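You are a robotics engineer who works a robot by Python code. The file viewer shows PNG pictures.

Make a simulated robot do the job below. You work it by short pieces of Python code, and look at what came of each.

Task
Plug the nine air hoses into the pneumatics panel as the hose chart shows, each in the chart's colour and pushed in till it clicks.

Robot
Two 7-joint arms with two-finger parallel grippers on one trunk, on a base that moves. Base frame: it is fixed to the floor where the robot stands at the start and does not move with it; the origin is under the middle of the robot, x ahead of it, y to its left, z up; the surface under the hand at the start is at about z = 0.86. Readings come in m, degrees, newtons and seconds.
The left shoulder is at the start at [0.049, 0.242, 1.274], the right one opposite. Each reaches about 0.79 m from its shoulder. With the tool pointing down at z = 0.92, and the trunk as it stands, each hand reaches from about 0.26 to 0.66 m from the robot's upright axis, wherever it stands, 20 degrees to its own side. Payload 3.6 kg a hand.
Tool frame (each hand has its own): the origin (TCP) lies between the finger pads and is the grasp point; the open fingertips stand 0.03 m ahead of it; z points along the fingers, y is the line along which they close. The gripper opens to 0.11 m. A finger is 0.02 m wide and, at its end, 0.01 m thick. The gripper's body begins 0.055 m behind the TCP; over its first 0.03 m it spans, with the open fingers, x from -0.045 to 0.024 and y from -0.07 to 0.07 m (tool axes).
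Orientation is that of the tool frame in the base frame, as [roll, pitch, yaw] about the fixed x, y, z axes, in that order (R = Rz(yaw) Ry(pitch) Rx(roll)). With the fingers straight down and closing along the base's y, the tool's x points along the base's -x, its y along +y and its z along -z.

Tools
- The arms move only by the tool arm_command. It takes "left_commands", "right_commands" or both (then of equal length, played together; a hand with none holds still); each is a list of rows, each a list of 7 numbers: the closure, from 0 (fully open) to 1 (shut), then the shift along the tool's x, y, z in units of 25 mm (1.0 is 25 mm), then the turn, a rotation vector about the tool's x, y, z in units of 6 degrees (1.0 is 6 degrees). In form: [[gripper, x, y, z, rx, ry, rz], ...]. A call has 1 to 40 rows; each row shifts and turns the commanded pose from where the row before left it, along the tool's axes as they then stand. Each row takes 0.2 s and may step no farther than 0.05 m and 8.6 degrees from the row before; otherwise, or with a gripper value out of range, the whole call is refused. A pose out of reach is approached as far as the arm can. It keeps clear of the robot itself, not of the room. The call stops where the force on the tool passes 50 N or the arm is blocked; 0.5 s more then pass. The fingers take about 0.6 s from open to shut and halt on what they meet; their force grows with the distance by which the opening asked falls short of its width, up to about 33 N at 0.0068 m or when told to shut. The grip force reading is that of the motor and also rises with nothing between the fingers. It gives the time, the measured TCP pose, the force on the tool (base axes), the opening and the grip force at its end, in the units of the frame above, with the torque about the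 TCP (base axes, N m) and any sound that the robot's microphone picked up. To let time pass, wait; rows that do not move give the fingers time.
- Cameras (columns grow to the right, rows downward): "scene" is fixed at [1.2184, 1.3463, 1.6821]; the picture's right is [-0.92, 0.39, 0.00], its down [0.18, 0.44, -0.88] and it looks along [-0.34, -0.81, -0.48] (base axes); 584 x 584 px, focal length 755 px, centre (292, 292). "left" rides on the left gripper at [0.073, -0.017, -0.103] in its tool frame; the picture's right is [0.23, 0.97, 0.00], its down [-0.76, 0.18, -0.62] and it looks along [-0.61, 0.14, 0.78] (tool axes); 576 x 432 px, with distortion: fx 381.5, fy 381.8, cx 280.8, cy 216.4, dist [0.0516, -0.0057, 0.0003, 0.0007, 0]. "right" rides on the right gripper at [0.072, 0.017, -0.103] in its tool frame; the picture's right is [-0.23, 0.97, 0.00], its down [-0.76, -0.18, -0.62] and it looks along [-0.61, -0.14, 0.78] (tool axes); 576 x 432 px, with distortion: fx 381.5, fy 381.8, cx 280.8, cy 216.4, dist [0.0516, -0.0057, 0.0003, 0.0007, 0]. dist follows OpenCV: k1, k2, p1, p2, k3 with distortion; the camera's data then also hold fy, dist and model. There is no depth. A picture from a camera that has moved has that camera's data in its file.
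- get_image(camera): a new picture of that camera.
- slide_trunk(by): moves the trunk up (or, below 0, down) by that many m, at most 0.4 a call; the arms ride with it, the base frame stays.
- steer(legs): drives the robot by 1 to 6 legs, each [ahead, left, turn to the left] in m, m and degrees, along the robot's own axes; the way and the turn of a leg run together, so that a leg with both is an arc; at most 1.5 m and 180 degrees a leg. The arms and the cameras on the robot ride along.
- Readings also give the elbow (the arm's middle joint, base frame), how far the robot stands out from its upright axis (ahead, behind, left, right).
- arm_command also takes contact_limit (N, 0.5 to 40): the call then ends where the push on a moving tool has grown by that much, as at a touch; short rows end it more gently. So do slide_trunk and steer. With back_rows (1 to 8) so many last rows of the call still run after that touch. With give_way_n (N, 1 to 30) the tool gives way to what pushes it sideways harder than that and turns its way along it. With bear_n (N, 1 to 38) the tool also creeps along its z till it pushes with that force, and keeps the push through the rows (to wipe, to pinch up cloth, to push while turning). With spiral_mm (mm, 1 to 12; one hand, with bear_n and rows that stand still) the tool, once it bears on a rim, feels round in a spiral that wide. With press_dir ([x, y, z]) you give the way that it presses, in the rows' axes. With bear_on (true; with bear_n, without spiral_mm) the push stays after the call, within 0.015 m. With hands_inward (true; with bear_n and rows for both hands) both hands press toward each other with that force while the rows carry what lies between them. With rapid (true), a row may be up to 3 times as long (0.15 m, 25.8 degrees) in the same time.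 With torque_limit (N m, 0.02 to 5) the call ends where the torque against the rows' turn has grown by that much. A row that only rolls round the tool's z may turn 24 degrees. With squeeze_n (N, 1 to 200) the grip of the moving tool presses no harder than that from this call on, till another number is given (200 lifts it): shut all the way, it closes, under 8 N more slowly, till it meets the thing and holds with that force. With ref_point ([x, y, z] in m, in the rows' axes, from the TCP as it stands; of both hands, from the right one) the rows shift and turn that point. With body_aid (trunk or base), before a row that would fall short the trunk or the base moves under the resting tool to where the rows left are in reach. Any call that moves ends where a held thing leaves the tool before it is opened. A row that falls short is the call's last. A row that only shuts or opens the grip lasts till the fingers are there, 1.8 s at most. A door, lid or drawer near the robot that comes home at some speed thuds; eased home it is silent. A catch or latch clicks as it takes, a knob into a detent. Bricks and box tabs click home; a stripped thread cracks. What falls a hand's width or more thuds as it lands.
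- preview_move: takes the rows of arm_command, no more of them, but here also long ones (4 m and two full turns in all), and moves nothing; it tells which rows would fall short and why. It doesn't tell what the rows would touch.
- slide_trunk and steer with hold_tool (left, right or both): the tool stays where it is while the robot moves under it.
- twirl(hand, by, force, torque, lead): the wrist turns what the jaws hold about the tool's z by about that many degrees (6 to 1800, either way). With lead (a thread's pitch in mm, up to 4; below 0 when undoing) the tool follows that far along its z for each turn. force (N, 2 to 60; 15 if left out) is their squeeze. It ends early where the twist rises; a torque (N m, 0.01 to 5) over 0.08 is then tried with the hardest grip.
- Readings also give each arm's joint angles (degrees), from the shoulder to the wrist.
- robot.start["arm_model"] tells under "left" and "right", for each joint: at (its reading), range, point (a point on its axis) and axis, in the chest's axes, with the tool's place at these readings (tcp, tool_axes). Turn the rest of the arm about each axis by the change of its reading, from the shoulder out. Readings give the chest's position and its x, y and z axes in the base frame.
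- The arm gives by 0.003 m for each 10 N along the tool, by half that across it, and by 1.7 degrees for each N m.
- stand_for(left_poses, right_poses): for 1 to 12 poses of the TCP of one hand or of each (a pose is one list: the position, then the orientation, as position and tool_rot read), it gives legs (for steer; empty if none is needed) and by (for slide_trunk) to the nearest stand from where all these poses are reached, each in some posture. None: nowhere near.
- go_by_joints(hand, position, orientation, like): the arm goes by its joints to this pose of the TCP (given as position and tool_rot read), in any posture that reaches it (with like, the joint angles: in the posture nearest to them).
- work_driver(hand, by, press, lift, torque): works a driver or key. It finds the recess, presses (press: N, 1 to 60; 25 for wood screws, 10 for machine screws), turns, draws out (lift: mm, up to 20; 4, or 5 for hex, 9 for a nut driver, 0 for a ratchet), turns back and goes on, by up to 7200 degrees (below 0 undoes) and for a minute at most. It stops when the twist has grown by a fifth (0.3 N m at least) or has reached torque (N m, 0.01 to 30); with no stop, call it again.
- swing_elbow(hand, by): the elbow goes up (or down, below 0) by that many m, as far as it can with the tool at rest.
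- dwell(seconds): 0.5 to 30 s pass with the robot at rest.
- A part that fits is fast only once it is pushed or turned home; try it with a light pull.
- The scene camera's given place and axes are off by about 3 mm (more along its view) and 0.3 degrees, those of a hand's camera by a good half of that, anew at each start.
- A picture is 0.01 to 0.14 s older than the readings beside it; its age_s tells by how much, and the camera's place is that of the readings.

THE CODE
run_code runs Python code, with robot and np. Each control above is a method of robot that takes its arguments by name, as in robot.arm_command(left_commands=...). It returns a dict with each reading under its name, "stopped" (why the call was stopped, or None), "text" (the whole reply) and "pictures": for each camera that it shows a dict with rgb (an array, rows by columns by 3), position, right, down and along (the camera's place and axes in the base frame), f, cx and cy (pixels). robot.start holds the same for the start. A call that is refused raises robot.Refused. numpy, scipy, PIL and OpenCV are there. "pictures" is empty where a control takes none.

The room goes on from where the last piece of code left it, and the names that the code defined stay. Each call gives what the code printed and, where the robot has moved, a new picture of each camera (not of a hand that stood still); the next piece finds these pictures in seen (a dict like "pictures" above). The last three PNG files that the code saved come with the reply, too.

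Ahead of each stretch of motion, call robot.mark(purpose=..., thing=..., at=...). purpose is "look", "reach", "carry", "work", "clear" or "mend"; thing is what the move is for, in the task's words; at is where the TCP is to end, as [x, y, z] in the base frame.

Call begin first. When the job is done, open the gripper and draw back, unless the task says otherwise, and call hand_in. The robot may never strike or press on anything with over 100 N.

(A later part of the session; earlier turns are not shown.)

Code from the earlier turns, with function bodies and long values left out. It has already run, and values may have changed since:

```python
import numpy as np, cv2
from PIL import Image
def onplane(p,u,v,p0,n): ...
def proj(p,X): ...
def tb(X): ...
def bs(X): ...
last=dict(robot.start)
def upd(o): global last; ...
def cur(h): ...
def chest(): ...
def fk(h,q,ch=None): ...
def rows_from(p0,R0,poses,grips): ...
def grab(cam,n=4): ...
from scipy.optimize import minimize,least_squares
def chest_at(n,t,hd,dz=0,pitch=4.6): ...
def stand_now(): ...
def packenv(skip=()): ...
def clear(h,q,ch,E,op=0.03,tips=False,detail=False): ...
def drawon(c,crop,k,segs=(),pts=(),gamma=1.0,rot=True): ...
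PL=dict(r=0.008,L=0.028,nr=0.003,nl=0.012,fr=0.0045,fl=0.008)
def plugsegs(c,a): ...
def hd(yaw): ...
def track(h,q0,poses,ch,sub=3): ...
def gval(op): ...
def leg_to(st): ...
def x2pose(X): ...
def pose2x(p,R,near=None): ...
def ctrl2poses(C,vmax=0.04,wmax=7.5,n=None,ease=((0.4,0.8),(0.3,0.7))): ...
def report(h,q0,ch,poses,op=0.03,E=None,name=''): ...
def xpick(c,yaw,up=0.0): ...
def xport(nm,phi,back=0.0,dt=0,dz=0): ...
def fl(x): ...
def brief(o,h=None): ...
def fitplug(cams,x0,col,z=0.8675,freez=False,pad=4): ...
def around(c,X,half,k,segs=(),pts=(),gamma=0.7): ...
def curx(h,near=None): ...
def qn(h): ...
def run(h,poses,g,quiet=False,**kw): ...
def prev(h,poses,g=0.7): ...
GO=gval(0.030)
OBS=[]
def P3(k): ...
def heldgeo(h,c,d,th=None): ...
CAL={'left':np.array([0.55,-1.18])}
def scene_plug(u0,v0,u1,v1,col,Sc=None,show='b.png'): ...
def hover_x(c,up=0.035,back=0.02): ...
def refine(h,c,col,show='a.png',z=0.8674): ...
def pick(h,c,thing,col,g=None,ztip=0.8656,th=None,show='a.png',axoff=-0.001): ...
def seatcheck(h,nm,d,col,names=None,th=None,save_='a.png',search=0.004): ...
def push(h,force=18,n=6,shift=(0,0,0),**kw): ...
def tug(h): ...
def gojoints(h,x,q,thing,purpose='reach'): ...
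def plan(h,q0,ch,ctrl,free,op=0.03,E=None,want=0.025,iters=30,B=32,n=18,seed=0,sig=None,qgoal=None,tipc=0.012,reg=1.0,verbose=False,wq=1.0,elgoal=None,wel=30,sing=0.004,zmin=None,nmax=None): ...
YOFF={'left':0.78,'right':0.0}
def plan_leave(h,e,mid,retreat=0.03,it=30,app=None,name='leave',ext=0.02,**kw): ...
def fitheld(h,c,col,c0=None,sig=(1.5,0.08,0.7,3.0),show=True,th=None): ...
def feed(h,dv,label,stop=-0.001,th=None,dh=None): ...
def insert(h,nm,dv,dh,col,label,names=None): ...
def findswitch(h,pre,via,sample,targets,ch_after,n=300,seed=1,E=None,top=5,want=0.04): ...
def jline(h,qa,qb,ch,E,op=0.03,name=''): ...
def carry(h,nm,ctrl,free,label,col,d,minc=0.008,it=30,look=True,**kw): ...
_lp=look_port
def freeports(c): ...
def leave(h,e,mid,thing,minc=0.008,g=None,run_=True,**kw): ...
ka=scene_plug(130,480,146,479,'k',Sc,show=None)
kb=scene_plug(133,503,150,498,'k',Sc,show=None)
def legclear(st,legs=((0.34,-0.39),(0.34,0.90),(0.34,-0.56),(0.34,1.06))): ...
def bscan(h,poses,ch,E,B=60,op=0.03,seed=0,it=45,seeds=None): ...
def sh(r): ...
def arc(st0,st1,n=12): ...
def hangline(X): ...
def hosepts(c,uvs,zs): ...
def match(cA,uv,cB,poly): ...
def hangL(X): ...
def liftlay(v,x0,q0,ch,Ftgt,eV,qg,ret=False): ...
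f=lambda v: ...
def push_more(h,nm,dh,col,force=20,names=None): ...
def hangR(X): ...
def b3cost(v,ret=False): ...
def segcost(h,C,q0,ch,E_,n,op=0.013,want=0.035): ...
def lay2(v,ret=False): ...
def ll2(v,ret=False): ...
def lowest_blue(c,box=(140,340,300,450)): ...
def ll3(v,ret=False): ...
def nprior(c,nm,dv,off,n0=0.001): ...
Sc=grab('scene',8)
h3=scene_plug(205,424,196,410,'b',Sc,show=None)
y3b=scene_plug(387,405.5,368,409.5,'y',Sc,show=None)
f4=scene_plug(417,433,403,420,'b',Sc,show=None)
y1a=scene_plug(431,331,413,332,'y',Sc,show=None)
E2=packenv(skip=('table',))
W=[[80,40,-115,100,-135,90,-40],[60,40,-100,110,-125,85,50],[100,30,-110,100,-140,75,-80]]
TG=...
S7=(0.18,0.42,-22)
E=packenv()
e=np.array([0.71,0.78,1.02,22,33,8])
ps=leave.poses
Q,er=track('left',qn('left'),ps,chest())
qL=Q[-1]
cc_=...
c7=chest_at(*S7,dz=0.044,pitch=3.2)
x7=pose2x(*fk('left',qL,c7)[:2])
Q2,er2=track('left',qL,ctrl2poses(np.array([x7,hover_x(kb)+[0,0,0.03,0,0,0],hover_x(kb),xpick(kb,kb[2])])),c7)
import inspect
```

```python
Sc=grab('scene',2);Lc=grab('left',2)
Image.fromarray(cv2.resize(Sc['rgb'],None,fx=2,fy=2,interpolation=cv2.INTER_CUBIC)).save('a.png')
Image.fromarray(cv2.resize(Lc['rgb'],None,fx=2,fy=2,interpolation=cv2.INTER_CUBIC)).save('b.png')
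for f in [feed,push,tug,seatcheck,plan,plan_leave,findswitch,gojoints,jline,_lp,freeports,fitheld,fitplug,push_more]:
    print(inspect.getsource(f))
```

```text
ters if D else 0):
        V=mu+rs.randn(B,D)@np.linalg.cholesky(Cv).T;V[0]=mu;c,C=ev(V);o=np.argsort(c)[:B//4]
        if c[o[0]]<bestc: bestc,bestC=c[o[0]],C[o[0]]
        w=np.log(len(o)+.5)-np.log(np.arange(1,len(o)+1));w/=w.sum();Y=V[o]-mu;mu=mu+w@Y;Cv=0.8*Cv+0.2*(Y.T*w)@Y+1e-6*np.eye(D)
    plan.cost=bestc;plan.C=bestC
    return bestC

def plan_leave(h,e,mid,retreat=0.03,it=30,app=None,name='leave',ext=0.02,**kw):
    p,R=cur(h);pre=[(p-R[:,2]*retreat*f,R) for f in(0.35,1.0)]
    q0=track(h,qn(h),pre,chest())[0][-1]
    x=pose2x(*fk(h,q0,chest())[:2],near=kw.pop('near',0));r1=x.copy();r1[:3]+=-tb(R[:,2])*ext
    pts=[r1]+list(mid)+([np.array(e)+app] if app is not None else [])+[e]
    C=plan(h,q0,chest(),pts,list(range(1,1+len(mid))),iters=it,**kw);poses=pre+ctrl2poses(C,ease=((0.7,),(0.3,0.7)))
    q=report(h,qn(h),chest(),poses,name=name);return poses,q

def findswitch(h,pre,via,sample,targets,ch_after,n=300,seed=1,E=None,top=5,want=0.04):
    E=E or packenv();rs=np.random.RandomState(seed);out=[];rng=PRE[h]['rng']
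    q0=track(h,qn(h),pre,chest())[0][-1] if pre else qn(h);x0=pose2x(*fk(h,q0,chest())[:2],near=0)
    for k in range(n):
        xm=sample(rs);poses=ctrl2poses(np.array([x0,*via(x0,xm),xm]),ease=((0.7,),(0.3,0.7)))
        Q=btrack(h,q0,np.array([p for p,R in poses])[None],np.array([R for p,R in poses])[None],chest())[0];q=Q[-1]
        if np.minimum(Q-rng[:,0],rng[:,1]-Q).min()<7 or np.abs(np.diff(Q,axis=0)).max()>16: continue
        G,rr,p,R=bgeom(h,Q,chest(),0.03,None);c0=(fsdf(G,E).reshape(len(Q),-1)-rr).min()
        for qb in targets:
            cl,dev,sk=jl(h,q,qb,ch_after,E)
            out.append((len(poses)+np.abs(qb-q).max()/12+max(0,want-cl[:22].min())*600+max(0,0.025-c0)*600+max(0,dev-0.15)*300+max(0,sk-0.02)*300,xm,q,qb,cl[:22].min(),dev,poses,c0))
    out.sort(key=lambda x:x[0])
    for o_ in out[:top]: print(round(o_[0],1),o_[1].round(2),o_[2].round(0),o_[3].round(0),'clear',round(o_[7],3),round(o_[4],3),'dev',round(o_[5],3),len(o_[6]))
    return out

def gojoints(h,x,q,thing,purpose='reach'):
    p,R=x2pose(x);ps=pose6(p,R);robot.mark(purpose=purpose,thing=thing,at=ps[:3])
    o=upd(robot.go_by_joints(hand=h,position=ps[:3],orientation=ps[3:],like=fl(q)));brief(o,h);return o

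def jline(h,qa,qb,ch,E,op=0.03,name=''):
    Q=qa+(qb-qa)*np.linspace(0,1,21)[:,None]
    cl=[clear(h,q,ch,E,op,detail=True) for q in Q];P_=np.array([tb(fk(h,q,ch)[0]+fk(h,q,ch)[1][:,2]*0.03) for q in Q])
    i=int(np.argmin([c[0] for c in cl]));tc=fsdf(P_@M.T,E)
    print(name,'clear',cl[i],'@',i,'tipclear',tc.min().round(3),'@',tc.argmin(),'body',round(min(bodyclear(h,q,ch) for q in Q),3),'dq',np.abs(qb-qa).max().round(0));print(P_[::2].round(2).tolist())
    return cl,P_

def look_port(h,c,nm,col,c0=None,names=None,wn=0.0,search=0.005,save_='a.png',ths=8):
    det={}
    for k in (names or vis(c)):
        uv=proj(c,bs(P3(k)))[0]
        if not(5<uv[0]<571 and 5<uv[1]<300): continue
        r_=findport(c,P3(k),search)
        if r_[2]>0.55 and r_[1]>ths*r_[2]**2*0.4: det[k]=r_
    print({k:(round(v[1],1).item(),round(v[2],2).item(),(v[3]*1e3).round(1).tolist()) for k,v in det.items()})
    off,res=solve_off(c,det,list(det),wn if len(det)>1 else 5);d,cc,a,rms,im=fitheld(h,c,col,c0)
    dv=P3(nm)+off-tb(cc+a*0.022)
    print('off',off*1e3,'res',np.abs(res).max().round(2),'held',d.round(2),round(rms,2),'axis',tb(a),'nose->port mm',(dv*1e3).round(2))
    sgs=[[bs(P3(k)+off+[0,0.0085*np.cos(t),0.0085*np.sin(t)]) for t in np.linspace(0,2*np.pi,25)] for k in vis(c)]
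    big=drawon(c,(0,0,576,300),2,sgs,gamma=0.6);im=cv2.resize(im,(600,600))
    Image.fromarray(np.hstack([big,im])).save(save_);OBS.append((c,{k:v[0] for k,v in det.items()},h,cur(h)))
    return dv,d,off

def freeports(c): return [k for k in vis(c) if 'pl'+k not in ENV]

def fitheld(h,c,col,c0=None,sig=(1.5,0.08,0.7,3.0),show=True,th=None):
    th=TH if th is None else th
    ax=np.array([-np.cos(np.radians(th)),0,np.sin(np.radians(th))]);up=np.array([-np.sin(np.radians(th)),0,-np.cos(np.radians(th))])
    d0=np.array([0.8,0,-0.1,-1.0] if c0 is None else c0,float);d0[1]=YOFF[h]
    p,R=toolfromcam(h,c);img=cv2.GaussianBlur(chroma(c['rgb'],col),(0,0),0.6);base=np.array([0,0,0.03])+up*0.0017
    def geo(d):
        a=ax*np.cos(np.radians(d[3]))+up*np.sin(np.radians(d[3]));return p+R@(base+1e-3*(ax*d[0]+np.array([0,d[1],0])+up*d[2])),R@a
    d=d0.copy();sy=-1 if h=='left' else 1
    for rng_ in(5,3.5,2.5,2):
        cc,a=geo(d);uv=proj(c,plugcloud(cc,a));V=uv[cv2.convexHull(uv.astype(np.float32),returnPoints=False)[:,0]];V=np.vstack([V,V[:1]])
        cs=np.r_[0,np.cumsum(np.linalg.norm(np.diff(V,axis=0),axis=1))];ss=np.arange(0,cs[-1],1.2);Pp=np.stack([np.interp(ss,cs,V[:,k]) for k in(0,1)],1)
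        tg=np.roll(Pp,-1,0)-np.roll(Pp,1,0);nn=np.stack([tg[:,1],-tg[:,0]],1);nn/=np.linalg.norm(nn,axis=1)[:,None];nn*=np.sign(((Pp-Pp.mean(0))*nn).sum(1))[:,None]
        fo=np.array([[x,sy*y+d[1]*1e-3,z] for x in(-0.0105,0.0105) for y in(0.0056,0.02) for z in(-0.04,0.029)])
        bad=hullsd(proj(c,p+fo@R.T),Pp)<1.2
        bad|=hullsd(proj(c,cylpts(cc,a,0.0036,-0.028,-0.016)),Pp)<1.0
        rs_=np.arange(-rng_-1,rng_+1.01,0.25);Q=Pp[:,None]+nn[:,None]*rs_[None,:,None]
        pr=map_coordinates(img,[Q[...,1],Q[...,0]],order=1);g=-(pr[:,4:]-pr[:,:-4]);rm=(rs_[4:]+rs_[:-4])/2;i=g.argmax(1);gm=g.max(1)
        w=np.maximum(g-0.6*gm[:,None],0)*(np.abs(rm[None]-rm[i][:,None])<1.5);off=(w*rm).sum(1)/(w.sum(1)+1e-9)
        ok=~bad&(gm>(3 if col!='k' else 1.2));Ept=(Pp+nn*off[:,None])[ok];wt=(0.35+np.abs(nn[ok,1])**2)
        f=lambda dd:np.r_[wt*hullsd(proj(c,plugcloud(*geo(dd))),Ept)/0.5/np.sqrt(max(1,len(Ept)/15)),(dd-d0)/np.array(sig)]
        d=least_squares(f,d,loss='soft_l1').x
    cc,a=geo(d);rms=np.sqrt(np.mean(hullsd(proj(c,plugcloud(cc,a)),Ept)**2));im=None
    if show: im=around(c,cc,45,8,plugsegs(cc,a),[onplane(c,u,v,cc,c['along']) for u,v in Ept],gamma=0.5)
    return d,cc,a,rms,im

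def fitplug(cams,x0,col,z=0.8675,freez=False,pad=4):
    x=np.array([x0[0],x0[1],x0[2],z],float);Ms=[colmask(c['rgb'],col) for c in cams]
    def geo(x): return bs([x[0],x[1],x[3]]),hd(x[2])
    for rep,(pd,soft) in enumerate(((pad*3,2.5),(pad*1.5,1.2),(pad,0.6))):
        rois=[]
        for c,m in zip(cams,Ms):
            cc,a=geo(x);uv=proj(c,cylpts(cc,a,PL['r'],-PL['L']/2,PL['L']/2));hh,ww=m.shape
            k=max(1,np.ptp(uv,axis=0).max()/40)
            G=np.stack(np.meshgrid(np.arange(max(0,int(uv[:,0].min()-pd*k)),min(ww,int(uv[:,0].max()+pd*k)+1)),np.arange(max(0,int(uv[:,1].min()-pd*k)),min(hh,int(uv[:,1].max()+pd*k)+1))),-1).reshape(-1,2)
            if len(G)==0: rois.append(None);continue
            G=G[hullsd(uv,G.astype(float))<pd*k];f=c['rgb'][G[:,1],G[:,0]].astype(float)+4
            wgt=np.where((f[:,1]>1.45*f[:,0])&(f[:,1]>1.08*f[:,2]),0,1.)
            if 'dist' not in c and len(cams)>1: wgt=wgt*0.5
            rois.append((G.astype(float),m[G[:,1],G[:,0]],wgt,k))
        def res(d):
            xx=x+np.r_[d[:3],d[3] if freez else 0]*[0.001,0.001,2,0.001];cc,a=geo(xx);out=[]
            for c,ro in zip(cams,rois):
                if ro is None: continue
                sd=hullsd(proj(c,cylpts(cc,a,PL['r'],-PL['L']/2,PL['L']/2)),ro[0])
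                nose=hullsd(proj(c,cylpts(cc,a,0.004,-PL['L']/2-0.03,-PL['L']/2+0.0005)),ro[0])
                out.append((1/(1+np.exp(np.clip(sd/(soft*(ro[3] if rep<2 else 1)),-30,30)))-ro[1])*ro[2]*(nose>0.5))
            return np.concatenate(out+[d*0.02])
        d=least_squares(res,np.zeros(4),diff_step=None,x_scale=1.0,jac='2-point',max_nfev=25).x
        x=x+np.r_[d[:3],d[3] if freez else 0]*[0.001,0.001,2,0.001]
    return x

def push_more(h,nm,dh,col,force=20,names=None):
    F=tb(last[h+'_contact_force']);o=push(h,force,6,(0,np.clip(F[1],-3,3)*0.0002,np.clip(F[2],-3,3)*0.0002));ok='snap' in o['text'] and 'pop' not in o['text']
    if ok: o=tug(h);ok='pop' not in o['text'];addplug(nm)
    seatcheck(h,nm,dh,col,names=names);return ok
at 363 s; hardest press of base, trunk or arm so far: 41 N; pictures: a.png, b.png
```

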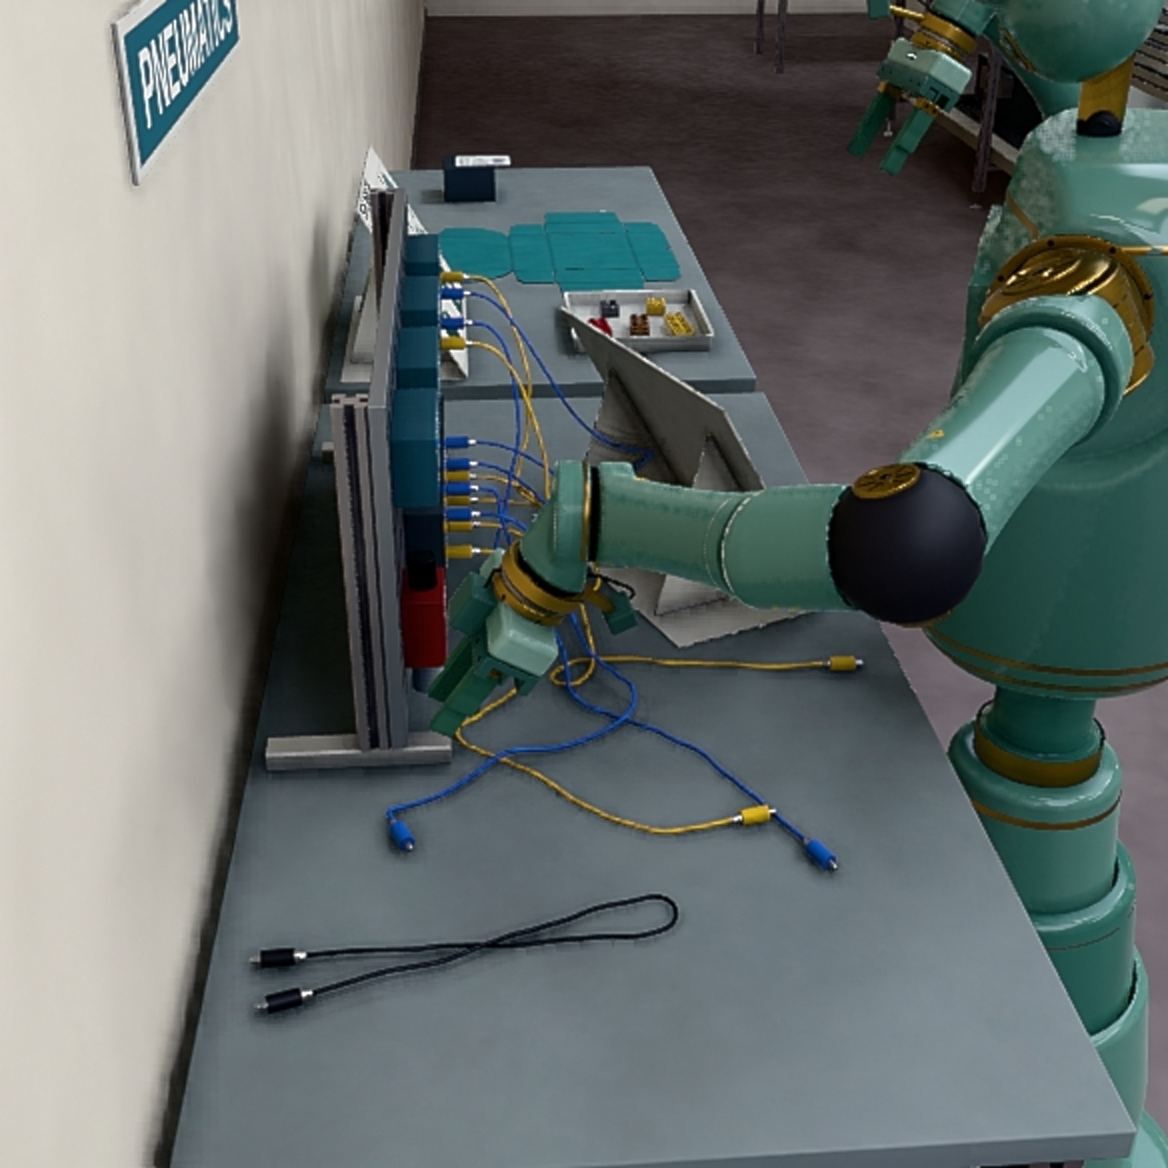

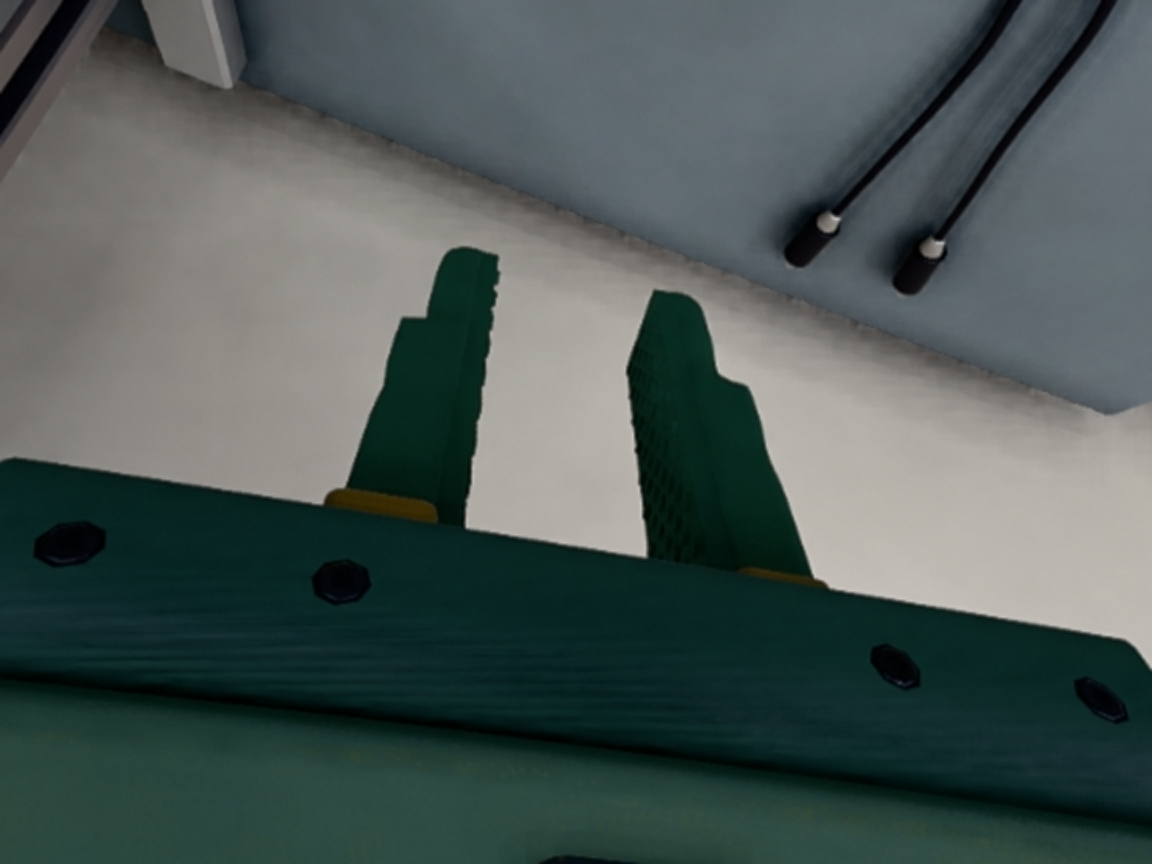

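```python
x0=curx('left',near=0)
poses=ctrl2poses(np.array([x0,hover_x(kb)+[-0.01,-0.005,0.035,0,0,0],hover_x(kb)]))
report('left',qn('left'),chest(),poses,name='kb');print(prev('left',poses))
```

```text
kb: n=8 err=0.0000 clear=(0.0616, 'table', 'finger')@7 body=0.263 lim=31(j4) step=9 q6min=48 q=[ 59.  66. -86.  69.  63. -48.  80.] el=[0.53 0.83 1.23]
True
at 363 s; hardest press of base, trunk or arm so far: 41 N; pictures: scene
```

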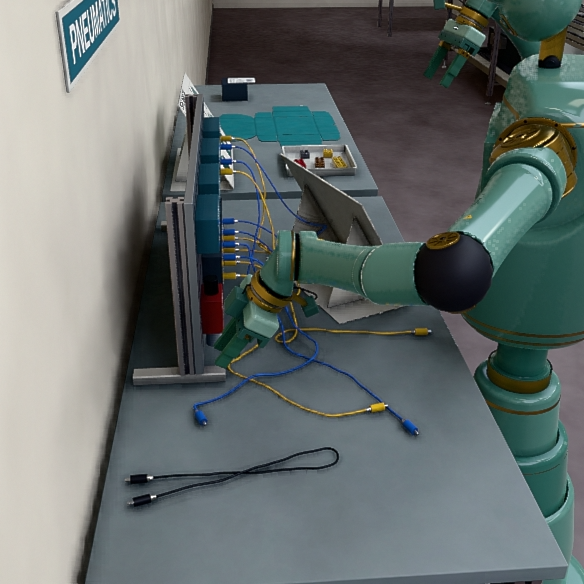

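```python
robot.mark(purpose='reach',thing='black air hose plug',at=fl(poses[-1][0]))
o=run('left',poses,GO)
kb=refine('left',kb,'k')
```

```text
left x [ 0.8758  0.787   0.9035 17.8914 32.9002  0.1679] F [ 0.8 -0.4 -0.2] op 0.0296 grip 0.0 q [57.5, 65.9, -82.8, 70.2, 62.9, -48.8, 79.6]
t 365.1 stopped: None stand [  0.178   0.421 -21.8  ] chest z 1.3173
  >> hardest press of base, trunk or arm so far: 41 N
  >> stops so far: 1
plug [ 0.8977  0.7936 15.8134  0.8674] was [ 0.8962  0.7928 17.9977  0.8674]
at 365 s; hardest press of base, trunk or arm so far: 41 N; pictures: scene, left, a.png
```

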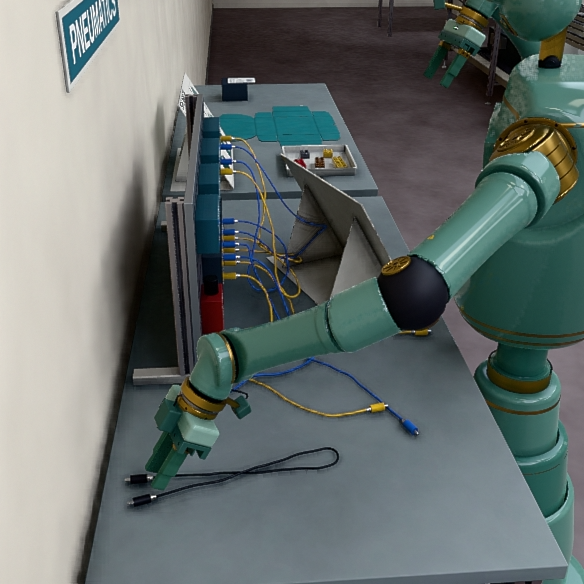

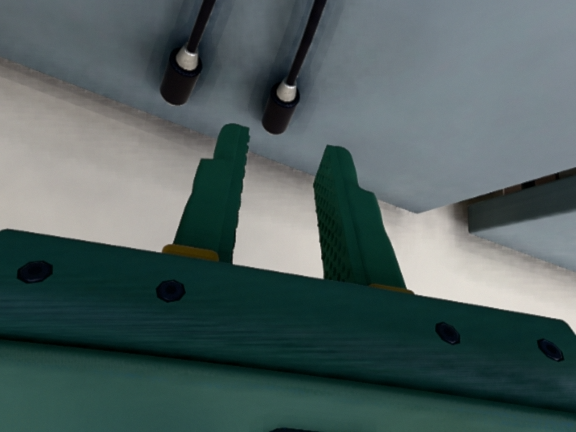

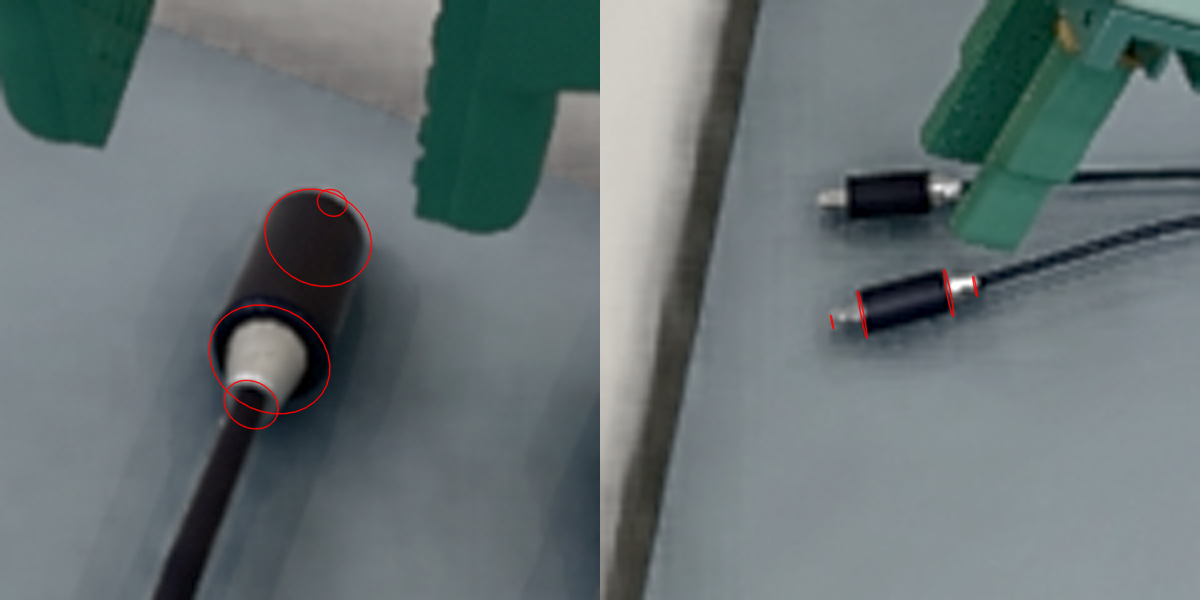

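```python
kb=np.array([0.8980,0.7938,16.5,0.8674])
d=pick('left',kb,'black air hose plug','k')
```

```text
left x [ 0.8984  0.7917  0.8656 16.4545 33.     -0.0839] F [-0.4 -1.2  3. ] op 0.0126 grip 32.7 q [57.6, 57.5, -86.5, 53.5, 67.5, -38.7, 67.6]
t 366.9 stopped: None stand [  0.178   0.421 -21.8  ] chest z 1.3171
  >> hardest press of base, trunk or arm so far: 41 N
  >> stops so far: 1
held [-0.12  0.81 -0.02 -3.51] 0.8113171155174701
at 367 s; hardest press of base, trunk or arm so far: 41 N; pictures: scene, left, a.png
```

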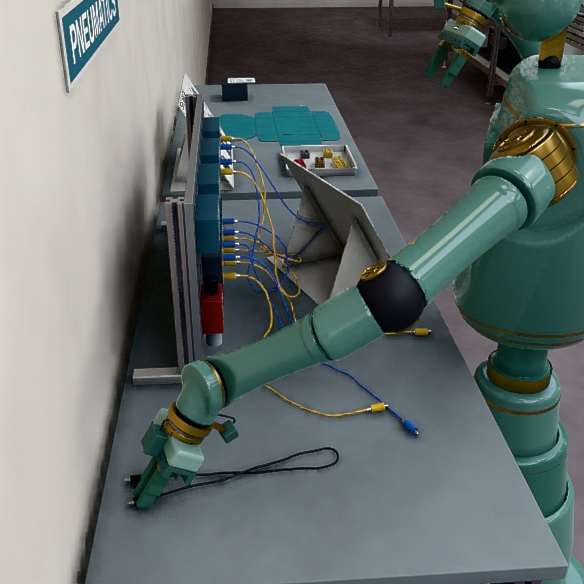

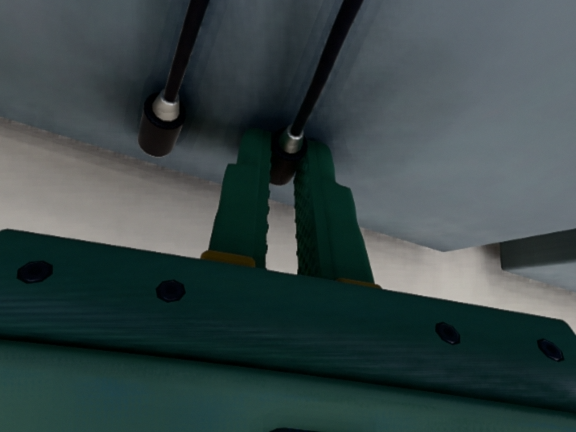

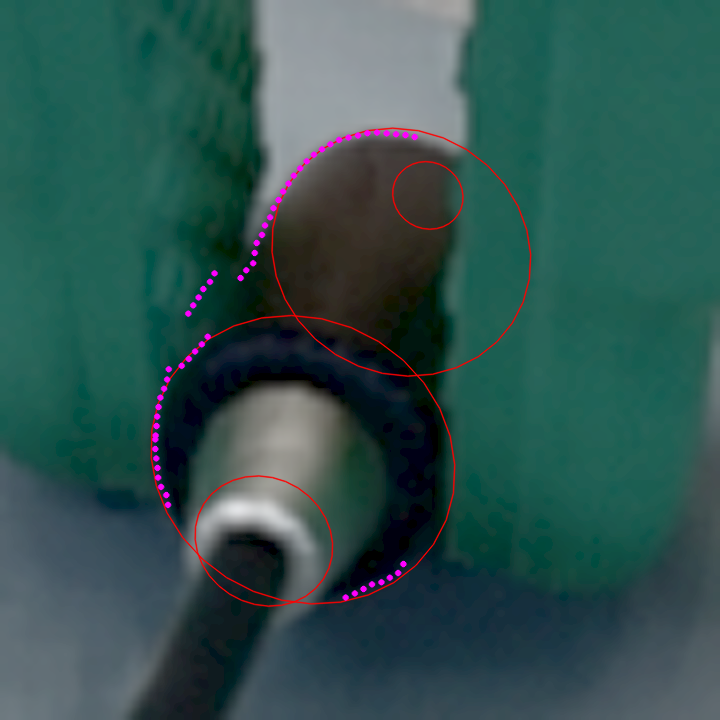

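```python
d=np.array([0.4,0.8,-0.1,-1.8])
e=xport('IN',35,0.027,0.03,-0.002)
ctrl=[[0.885,0.79,0.905,16,33,0],[0.76,0.70,0.97,5,33,10],[0.70,0.50,0.99,0,33,25],e+[-0.008,0.04,0.015,0,0,0],e]
r=carry('left','IN',ctrl,[1,2],'black air hose plug to VALVES IN','k',d)
```

```text
IN: n=18 err=0.0000 clear=(0.0378, 'table', 'finger')@0 body=0.160 lim=27(j4) step=10 q6min=41 q=[ 56.  35. -79. 100.  37. -63. 128.] el=[0.57 0.69 1.16]
[[ 0.898  0.791  0.866 16.467 33.045 -0.027]
 [ 0.885  0.79   0.905 16.    33.     0.   ]
 [ 0.793  0.682  0.958  5.113 22.753  7.693]
 [ 0.717  0.494  0.978 -2.167 31.266 25.49 ]
 [ 0.727  0.346  0.976  0.    33.    35.   ]
 [ 0.735  0.306  0.961  0.    33.    35.   ]]
[]
left x [ 0.7352  0.3059  0.9597  0.0429 33.1722 34.796 ] F [-0.6 -0.3 -0.5] op 0.0125 grip 32.8 q [55.5, 35.2, -78.6, 100.1, 36.8, -63.4, 127.7]
t 370.9 stopped: None stand [  0.178   0.421 -21.8  ] chest z 1.3184
  >> hardest press of base, trunk or arm so far: 41 N
  >> stops so far: 1
{'IN': (17.4, 1.0, [-1.2, -0.5])}
off [ 0.     -1.1994 -0.4505] res 0.0 held [-2.25  0.82  1.24 -4.92] 1.12 axis [ 0.9967 -0.0439 -0.0683] nose->port mm [ 21.75 -33.54   2.96]
at 371 s; hardest press of base, trunk or arm so far: 41 N; pictures: scene, left, a.png
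```

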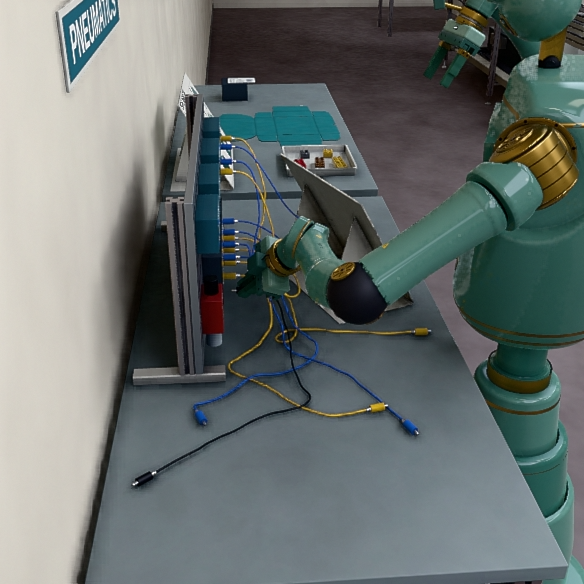

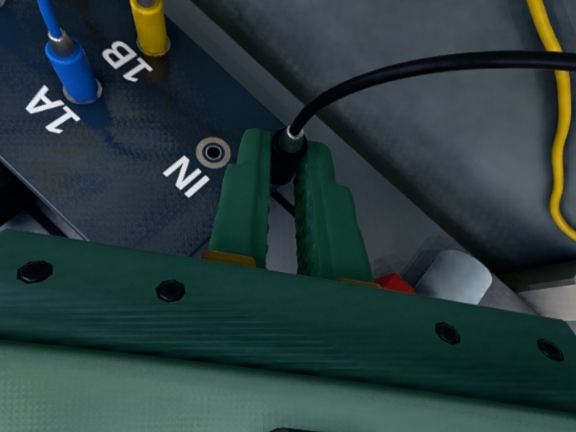

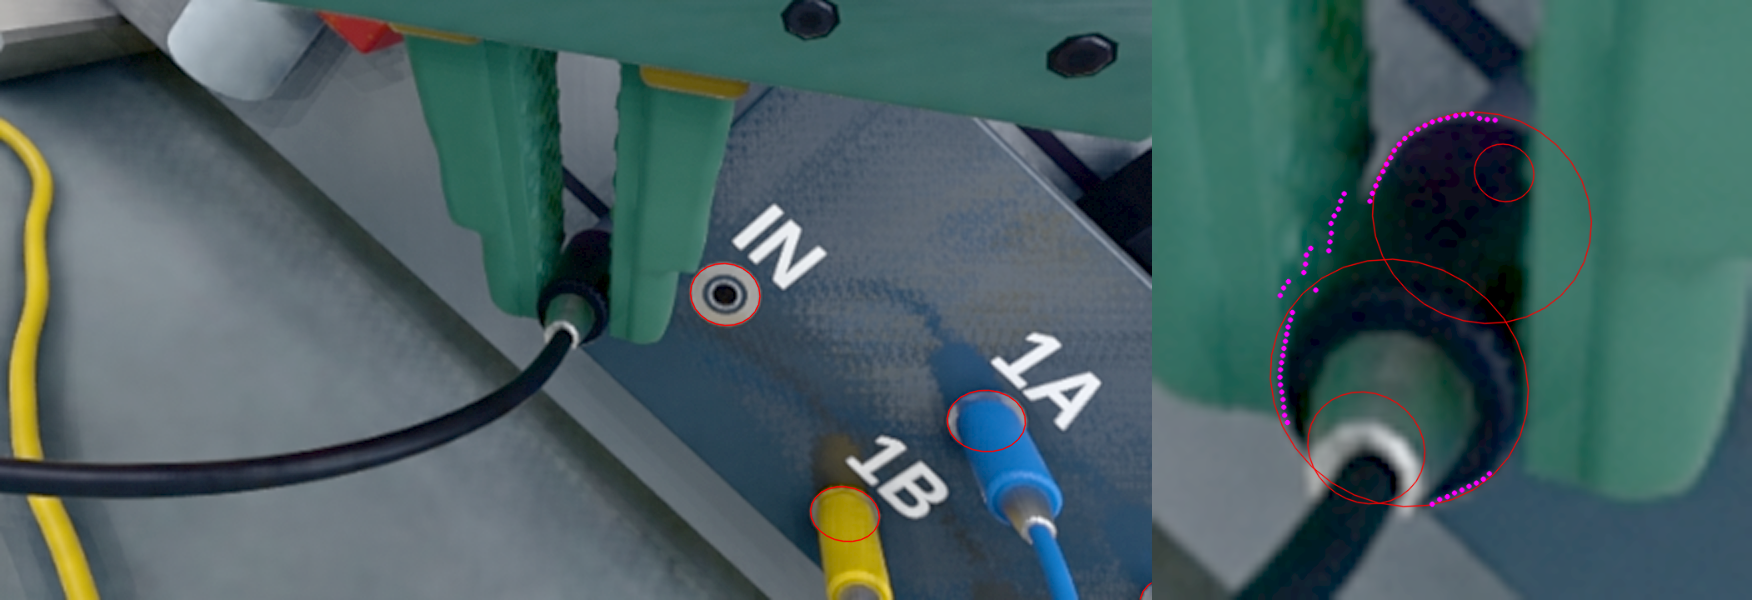

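```python
Lk=grab('left',4)
obsL=[o_ for o_ in OBS if o_[2]=='left'];print(len(obsL))
ims=[]
def crop(c,box=(265,115,320,195),k=8,g=0.5):
    im=c['rgb'][box[1]:box[3],box[0]:box[2]].astype(float)/255
    return cv2.resize((im**g*255).astype(np.uint8),None,fx=k,fy=k,interpolation=cv2.INTER_CUBIC)
for o_ in obsL[-4:-1]:
    c=o_[0];px=c['rgb'][165,283].astype(int);col='y' if px[0]>px[2] else 'b'
    dd=fitheld('left',c,col)[0];print(col,dd.round(2));ims.append(crop(c))
ims.append(crop(Lk));Image.fromarray(np.hstack(ims)).save('a.png');print(YOFF,CAL)
```

```text
18
b [-0.63  0.8  -0.76 -1.03]
y [-1.01  0.78 -1.09  0.82]
b [-2.05  0.83 -0.02 -1.34]
{'left': 0.78, 'right': 0.0} {'left': array([ 0.55, -1.18])}
at 371 s; hardest press of base, trunk or arm so far: 41 N; pictures: a.png
```

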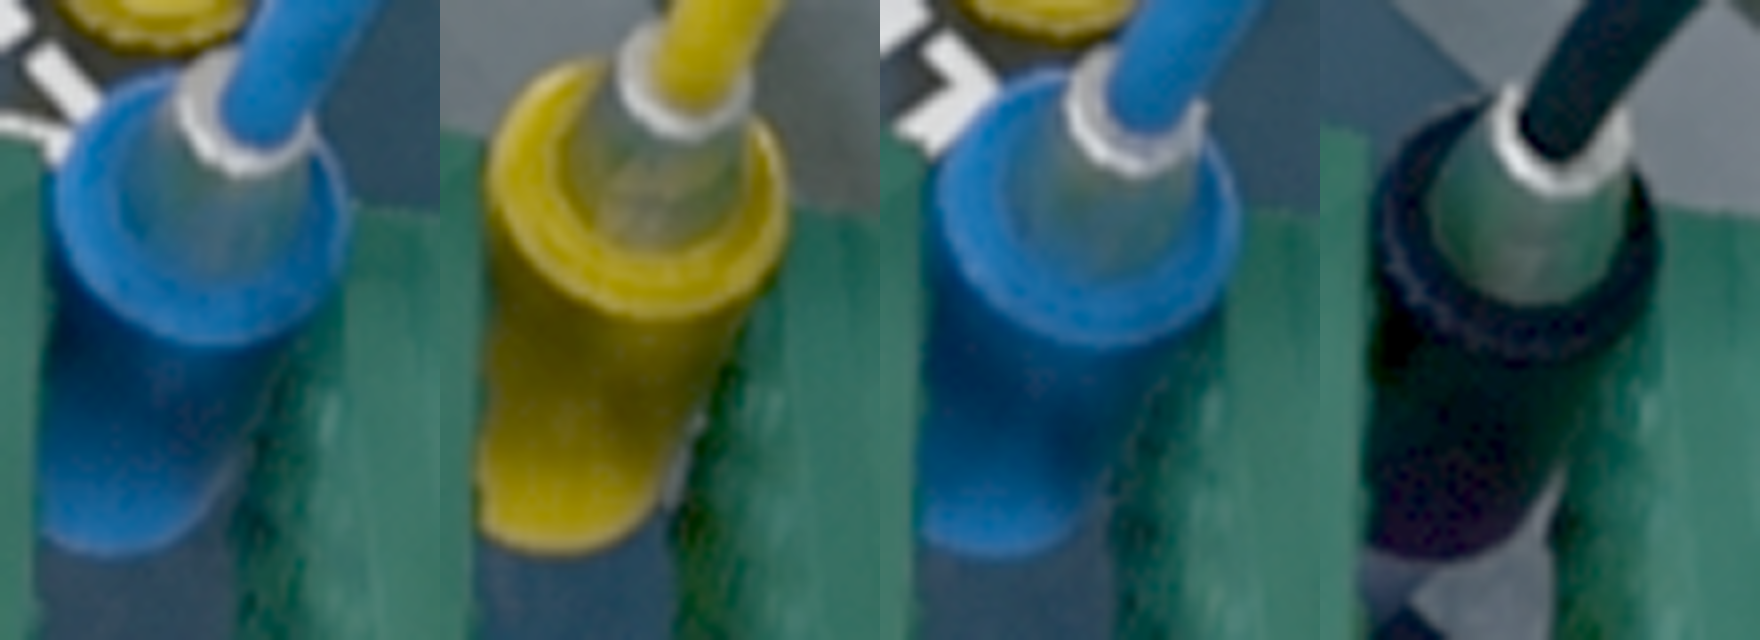

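```python
def feats(h,c,d):
    cc,a=heldgeo(h,c,d,None);L_=PL['L']/2
    def circ(s,r):
        u=np.cross(a,[0,0,1.]);u/=np.linalg.norm(u);v=np.cross(a,u);t=np.linspace(0,2*np.pi,200)
        return proj(c,cc+a*s+r*(np.cos(t)[:,None]*u+np.sin(t)[:,None]*v))
    fr,re,fe=circ(L_,PL['r']),circ(-L_,PL['r']),circ(-L_-0.008,0.003)
    return np.array([fe[:,1].max(),re[:,1].max(),re[:,1].min(),fr[:,1].max()])
dref=np.array([-0.63,0.8,-0.76,-1.03]);f0=feats('left',Lk,dref);print(f0, (f0-115+0.5)*8)
def dblack(c,df):
    return least_squares(lambda d:np.r_[(feats('left',c,d)-feats('left',c,dref)-df)/0.4,(d-[0.5,0.8,-0.4,-1.2])/[1.5,0.05,0.7,2.5]],dref).x
dk=dblack(Lk,np.array([2.75,2.4,3.2,0.9]));print(dk,feats('left',Lk,dk)-f0)
dv,dh,off=r
cc,a=heldgeo('left',Lk,dk,None);dvk=P3('IN')+off-tb(cc+a*0.022);print(dvk*1e3,nprior(Lk,'IN',dvk,off))
```

```text
[136.7716 157.7942 122.5348 184.3891] [178.1732 346.3537  64.2782 559.1125]
[ 1.347   0.7998 -0.9269 -1.5995] [3.0217 2.4341 2.6769 1.1883]
[ 18.0717 -33.0292   3.6692] (array([ 0.0191, -0.0334,  0.0033]), array([ 0.001 , -0.0015, -0.0008]))
at 371 s; hardest press of base, trunk or arm so far: 41 N; pictures: none, as the robot has not moved
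```

```python
dv2,off2=nprior(Lk,'IN',dvk,off)
ok=insert('left','IN',dv2,dk,'k','black air hose plug into VALVES IN');print(ok)
```

```text
left x [ 0.7531  0.2738  0.9627 -0.192  33.058  34.8309] F [-3.9  0.8  0.7] op 0.0125 grip 32.9 q [58.1, 29.1, -78.1, 91.8, 39.3, -61.8, 124.0]
t 372.4 stopped: None stand [  0.177   0.421 -21.8  ] chest z 1.3176
  >> hardest press of base, trunk or arm so far: 41 N
  >> stops so far: 1
left x [ 0.7599  0.2738  0.9629  0.0358 32.6398 34.7666] F [-8.9  0.7  0.8] op 0.0125 grip 33.0 q [58.6, 28.9, -78.0, 90.3, 40.3, -60.5, 122.5]
t 373.8 stopped: None stand [  0.178   0.421 -21.8  ] chest z 1.3176
  >> heard: snap
  >> hardest press of base, trunk or arm so far: 41 N
  >> stops so far: 1
left x [ 0.7599  0.2737  0.9627  0.0778 33.2862 34.761 ] F [ 4.2 -0.4  4.2] op 0.0125 grip 32.9 q [58.0, 28.8, -77.7, 90.8, 38.9, -61.3, 123.5]
t 375.2 stopped: None stand [  0.178   0.421 -21.8  ] chest z 1.3172
  >> hardest press of base, trunk or arm so far: 41 N
  >> stops so far: 1
{} off [0. 0. 0.] nose->port mm [-8.07  0.86 -0.58] axis [ 1.    -0.009 -0.015]
True
at 375 s; hardest press of base, trunk or arm so far: 41 N; pictures: scene, left, a.png
```

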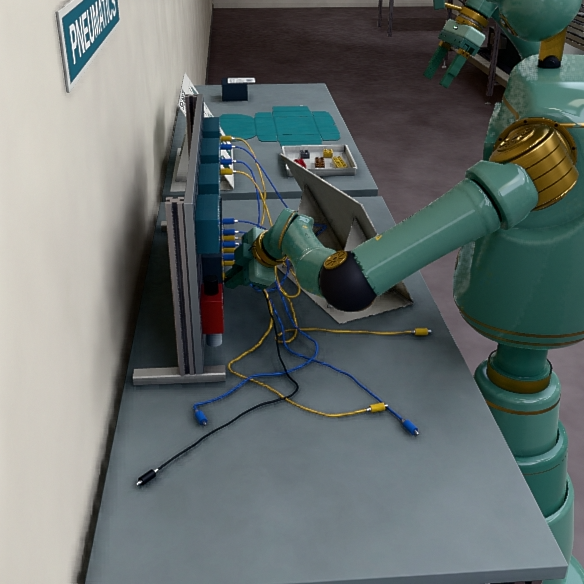

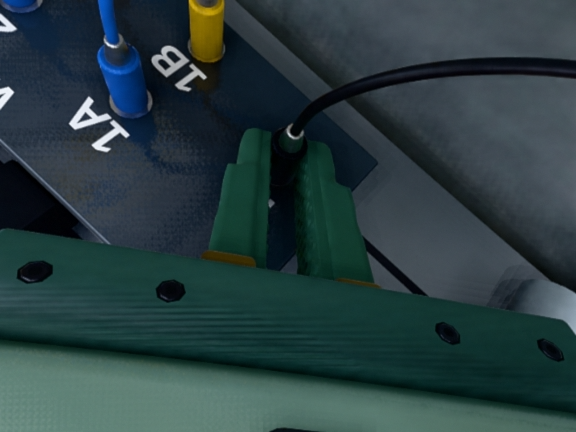

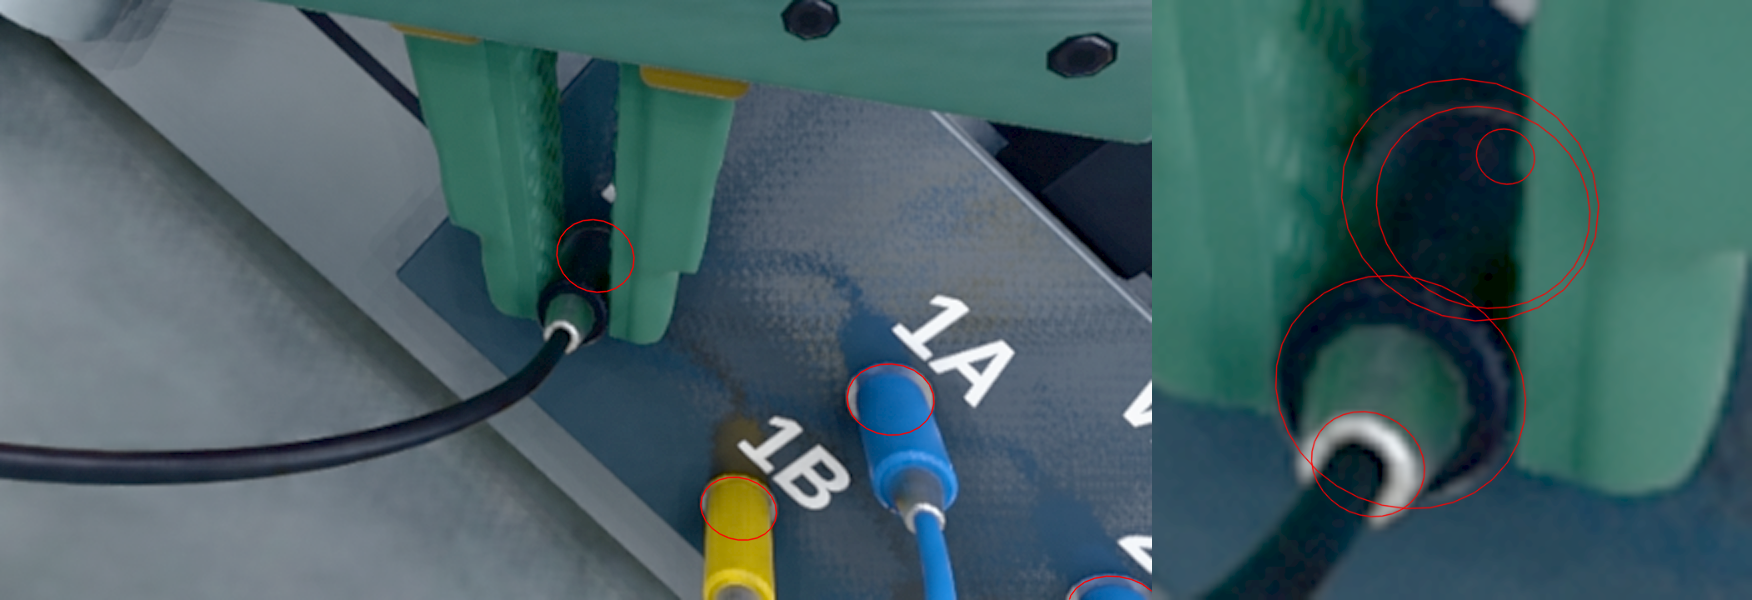

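```python
Sc=grab('scene',4)
p1=tb(onplane(Sc,156,471,[0,0,0.8674],[0,0,1.]));p2=tb(onplane(Sc,138,485,[0,0,0.8674],[0,0,1.]));print(p1,p2)
c0=np.r_[(p1+p2)[:2]/2,np.degrees(np.arctan2(*(p2-p1)[1::-1]))];x=fitplug([Sc],c0,'k');print(c0,x)
Image.fromarray(around(Sc,bs([x[0],x[1],x[3]]),40,8,plugsegs(bs([x[0],x[1],x[3]]),hd(x[2])))).save('a.png')
```

```text
[0.8812 0.7306 0.8674] [0.9064 0.7602 0.8674]
[ 0.8938  0.7454 49.6616] [ 0.8934  0.7439 49.2571  0.8675]
at 375 s; hardest press of base, trunk or arm so far: 41 N; pictures: a.png
```

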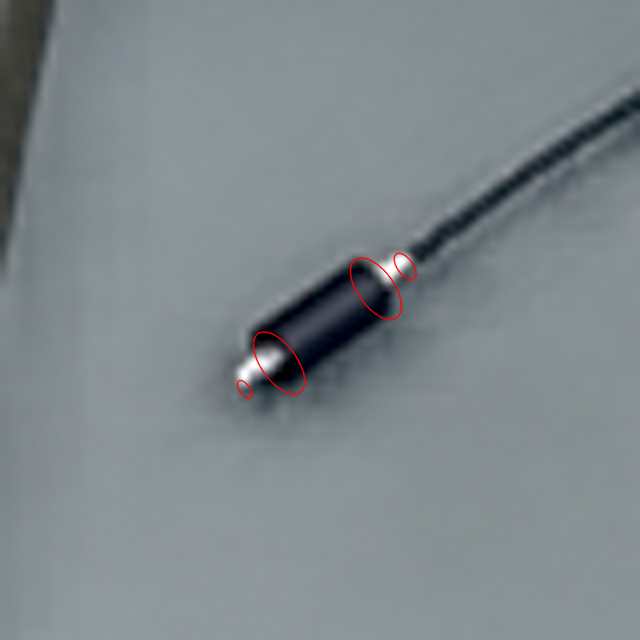

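```python
ka=np.array([0.8935,0.7428,47,0.8674])
ok=leave('left',hover_x(ka),[[0.70,0.45,1.01,5,33,25],[0.77,0.64,1.0,25,33,8]],'black air hose plug',app=np.array([-0.012,-0.012,0.03,0,0,0]))
if ok: ka=refine('left',ka,'k')
```

```text
leave: n=16 err=0.0000 clear=(0.023, 'plIN', 'finger')@0 body=0.155 lim=27(j4) step=10 q6min=63 q=[ 60.  50. -77.  62.  64. -79. 117.] el=[0.56 0.76 1.2 ]
[[ 0.743  0.288  0.983  0.078 33.286 34.761]
 [ 0.732  0.298  0.997  0.078 33.286 34.761]
 [ 0.723  0.443  0.996  4.174 32.089 23.55 ]
 [ 0.79   0.621  0.986 31.01  30.704 -1.052]
 [ 0.868  0.716  0.932 47.    33.     0.   ]
 [ 0.88   0.728  0.902 47.    33.     0.   ]]
[(0, 0.0225, 'plIN')]
left x [ 0.8795  0.7279  0.9032 46.6457 32.9     0.084 ] F [-0.8 -0.4 -0.2] op 0.0302 grip 0.0 q [58.5, 50.2, -75.2, 62.6, 63.2, -79.7, 116.8]
t 380.5 stopped: None stand [  0.177   0.421 -21.8  ] chest z 1.3176
  >> hardest press of base, trunk or arm so far: 41 N
  >> stops so far: 1
plug [ 0.8935  0.7427 46.9842  0.8674] was [ 0.8935  0.7428 47.      0.8674]
at 380 s; hardest press of base, trunk or arm so far: 41 N; pictures: scene, left, a.png
```

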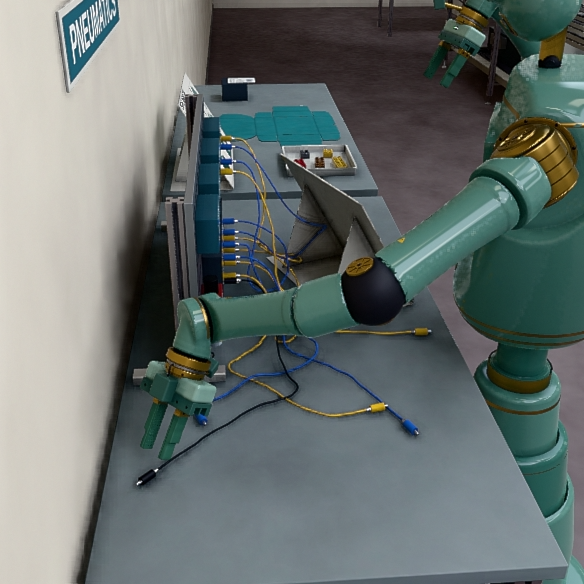

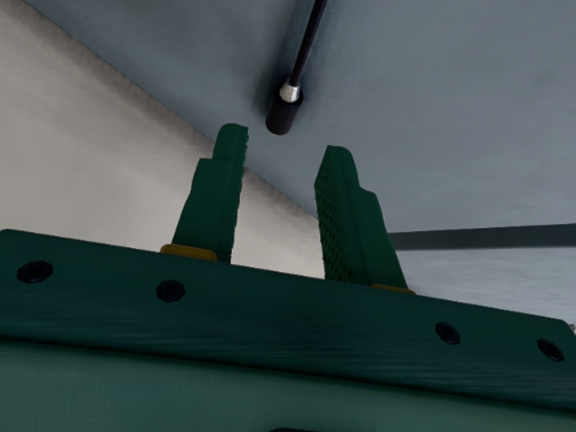

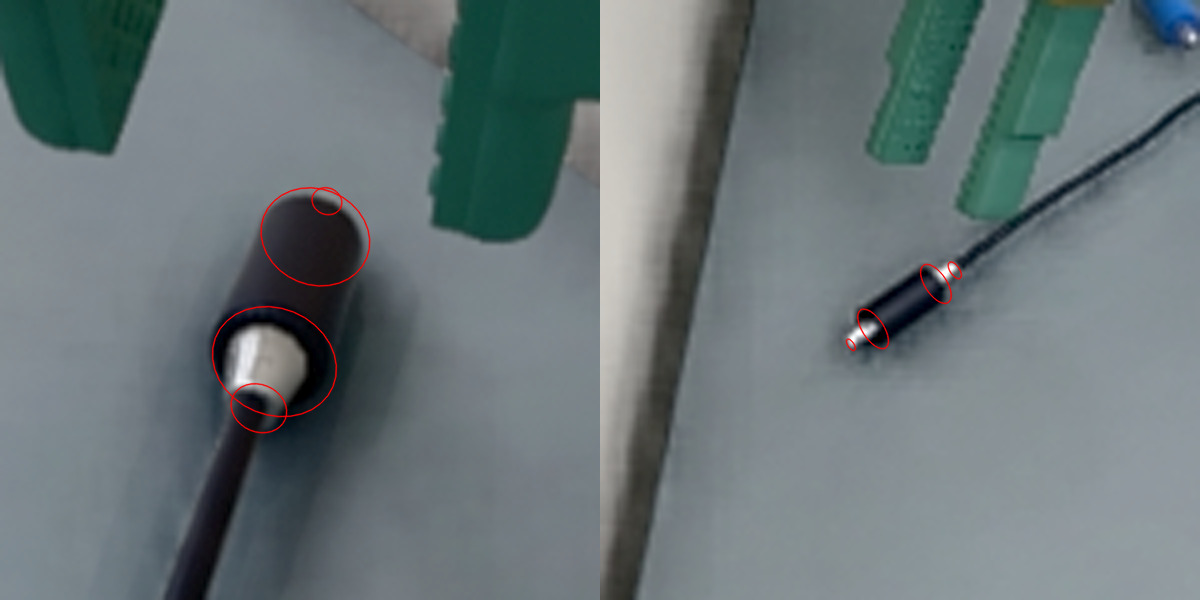

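```python
ka=np.array([0.8938,0.7435,47.5,0.8674])
d=pick('left',ka,'black air hose plug','k')
Lk2=grab('left',3);Image.fromarray(np.hstack([crop(Lk),crop(Lk2)])).save('b.png')
```

```text
left x [ 0.8927  0.7433  0.8658 47.8    33.1    -0.    ] F [-3.   0.5  6.3] op 0.0124 grip 33.0 q [57.2, 43.2, -75.0, 46.2, 60.3, -69.7, 108.9]
t 382.1 stopped: None stand [  0.177   0.421 -21.8  ] chest z 1.3174
  >> hardest press of base, trunk or arm so far: 41 N
  >> stops so far: 1
held [ 1.1   0.79 -0.24 -3.17] 0.6220250939700339
at 382 s; hardest press of base, trunk or arm so far: 41 N; pictures: scene, left, a.png, b.png
```

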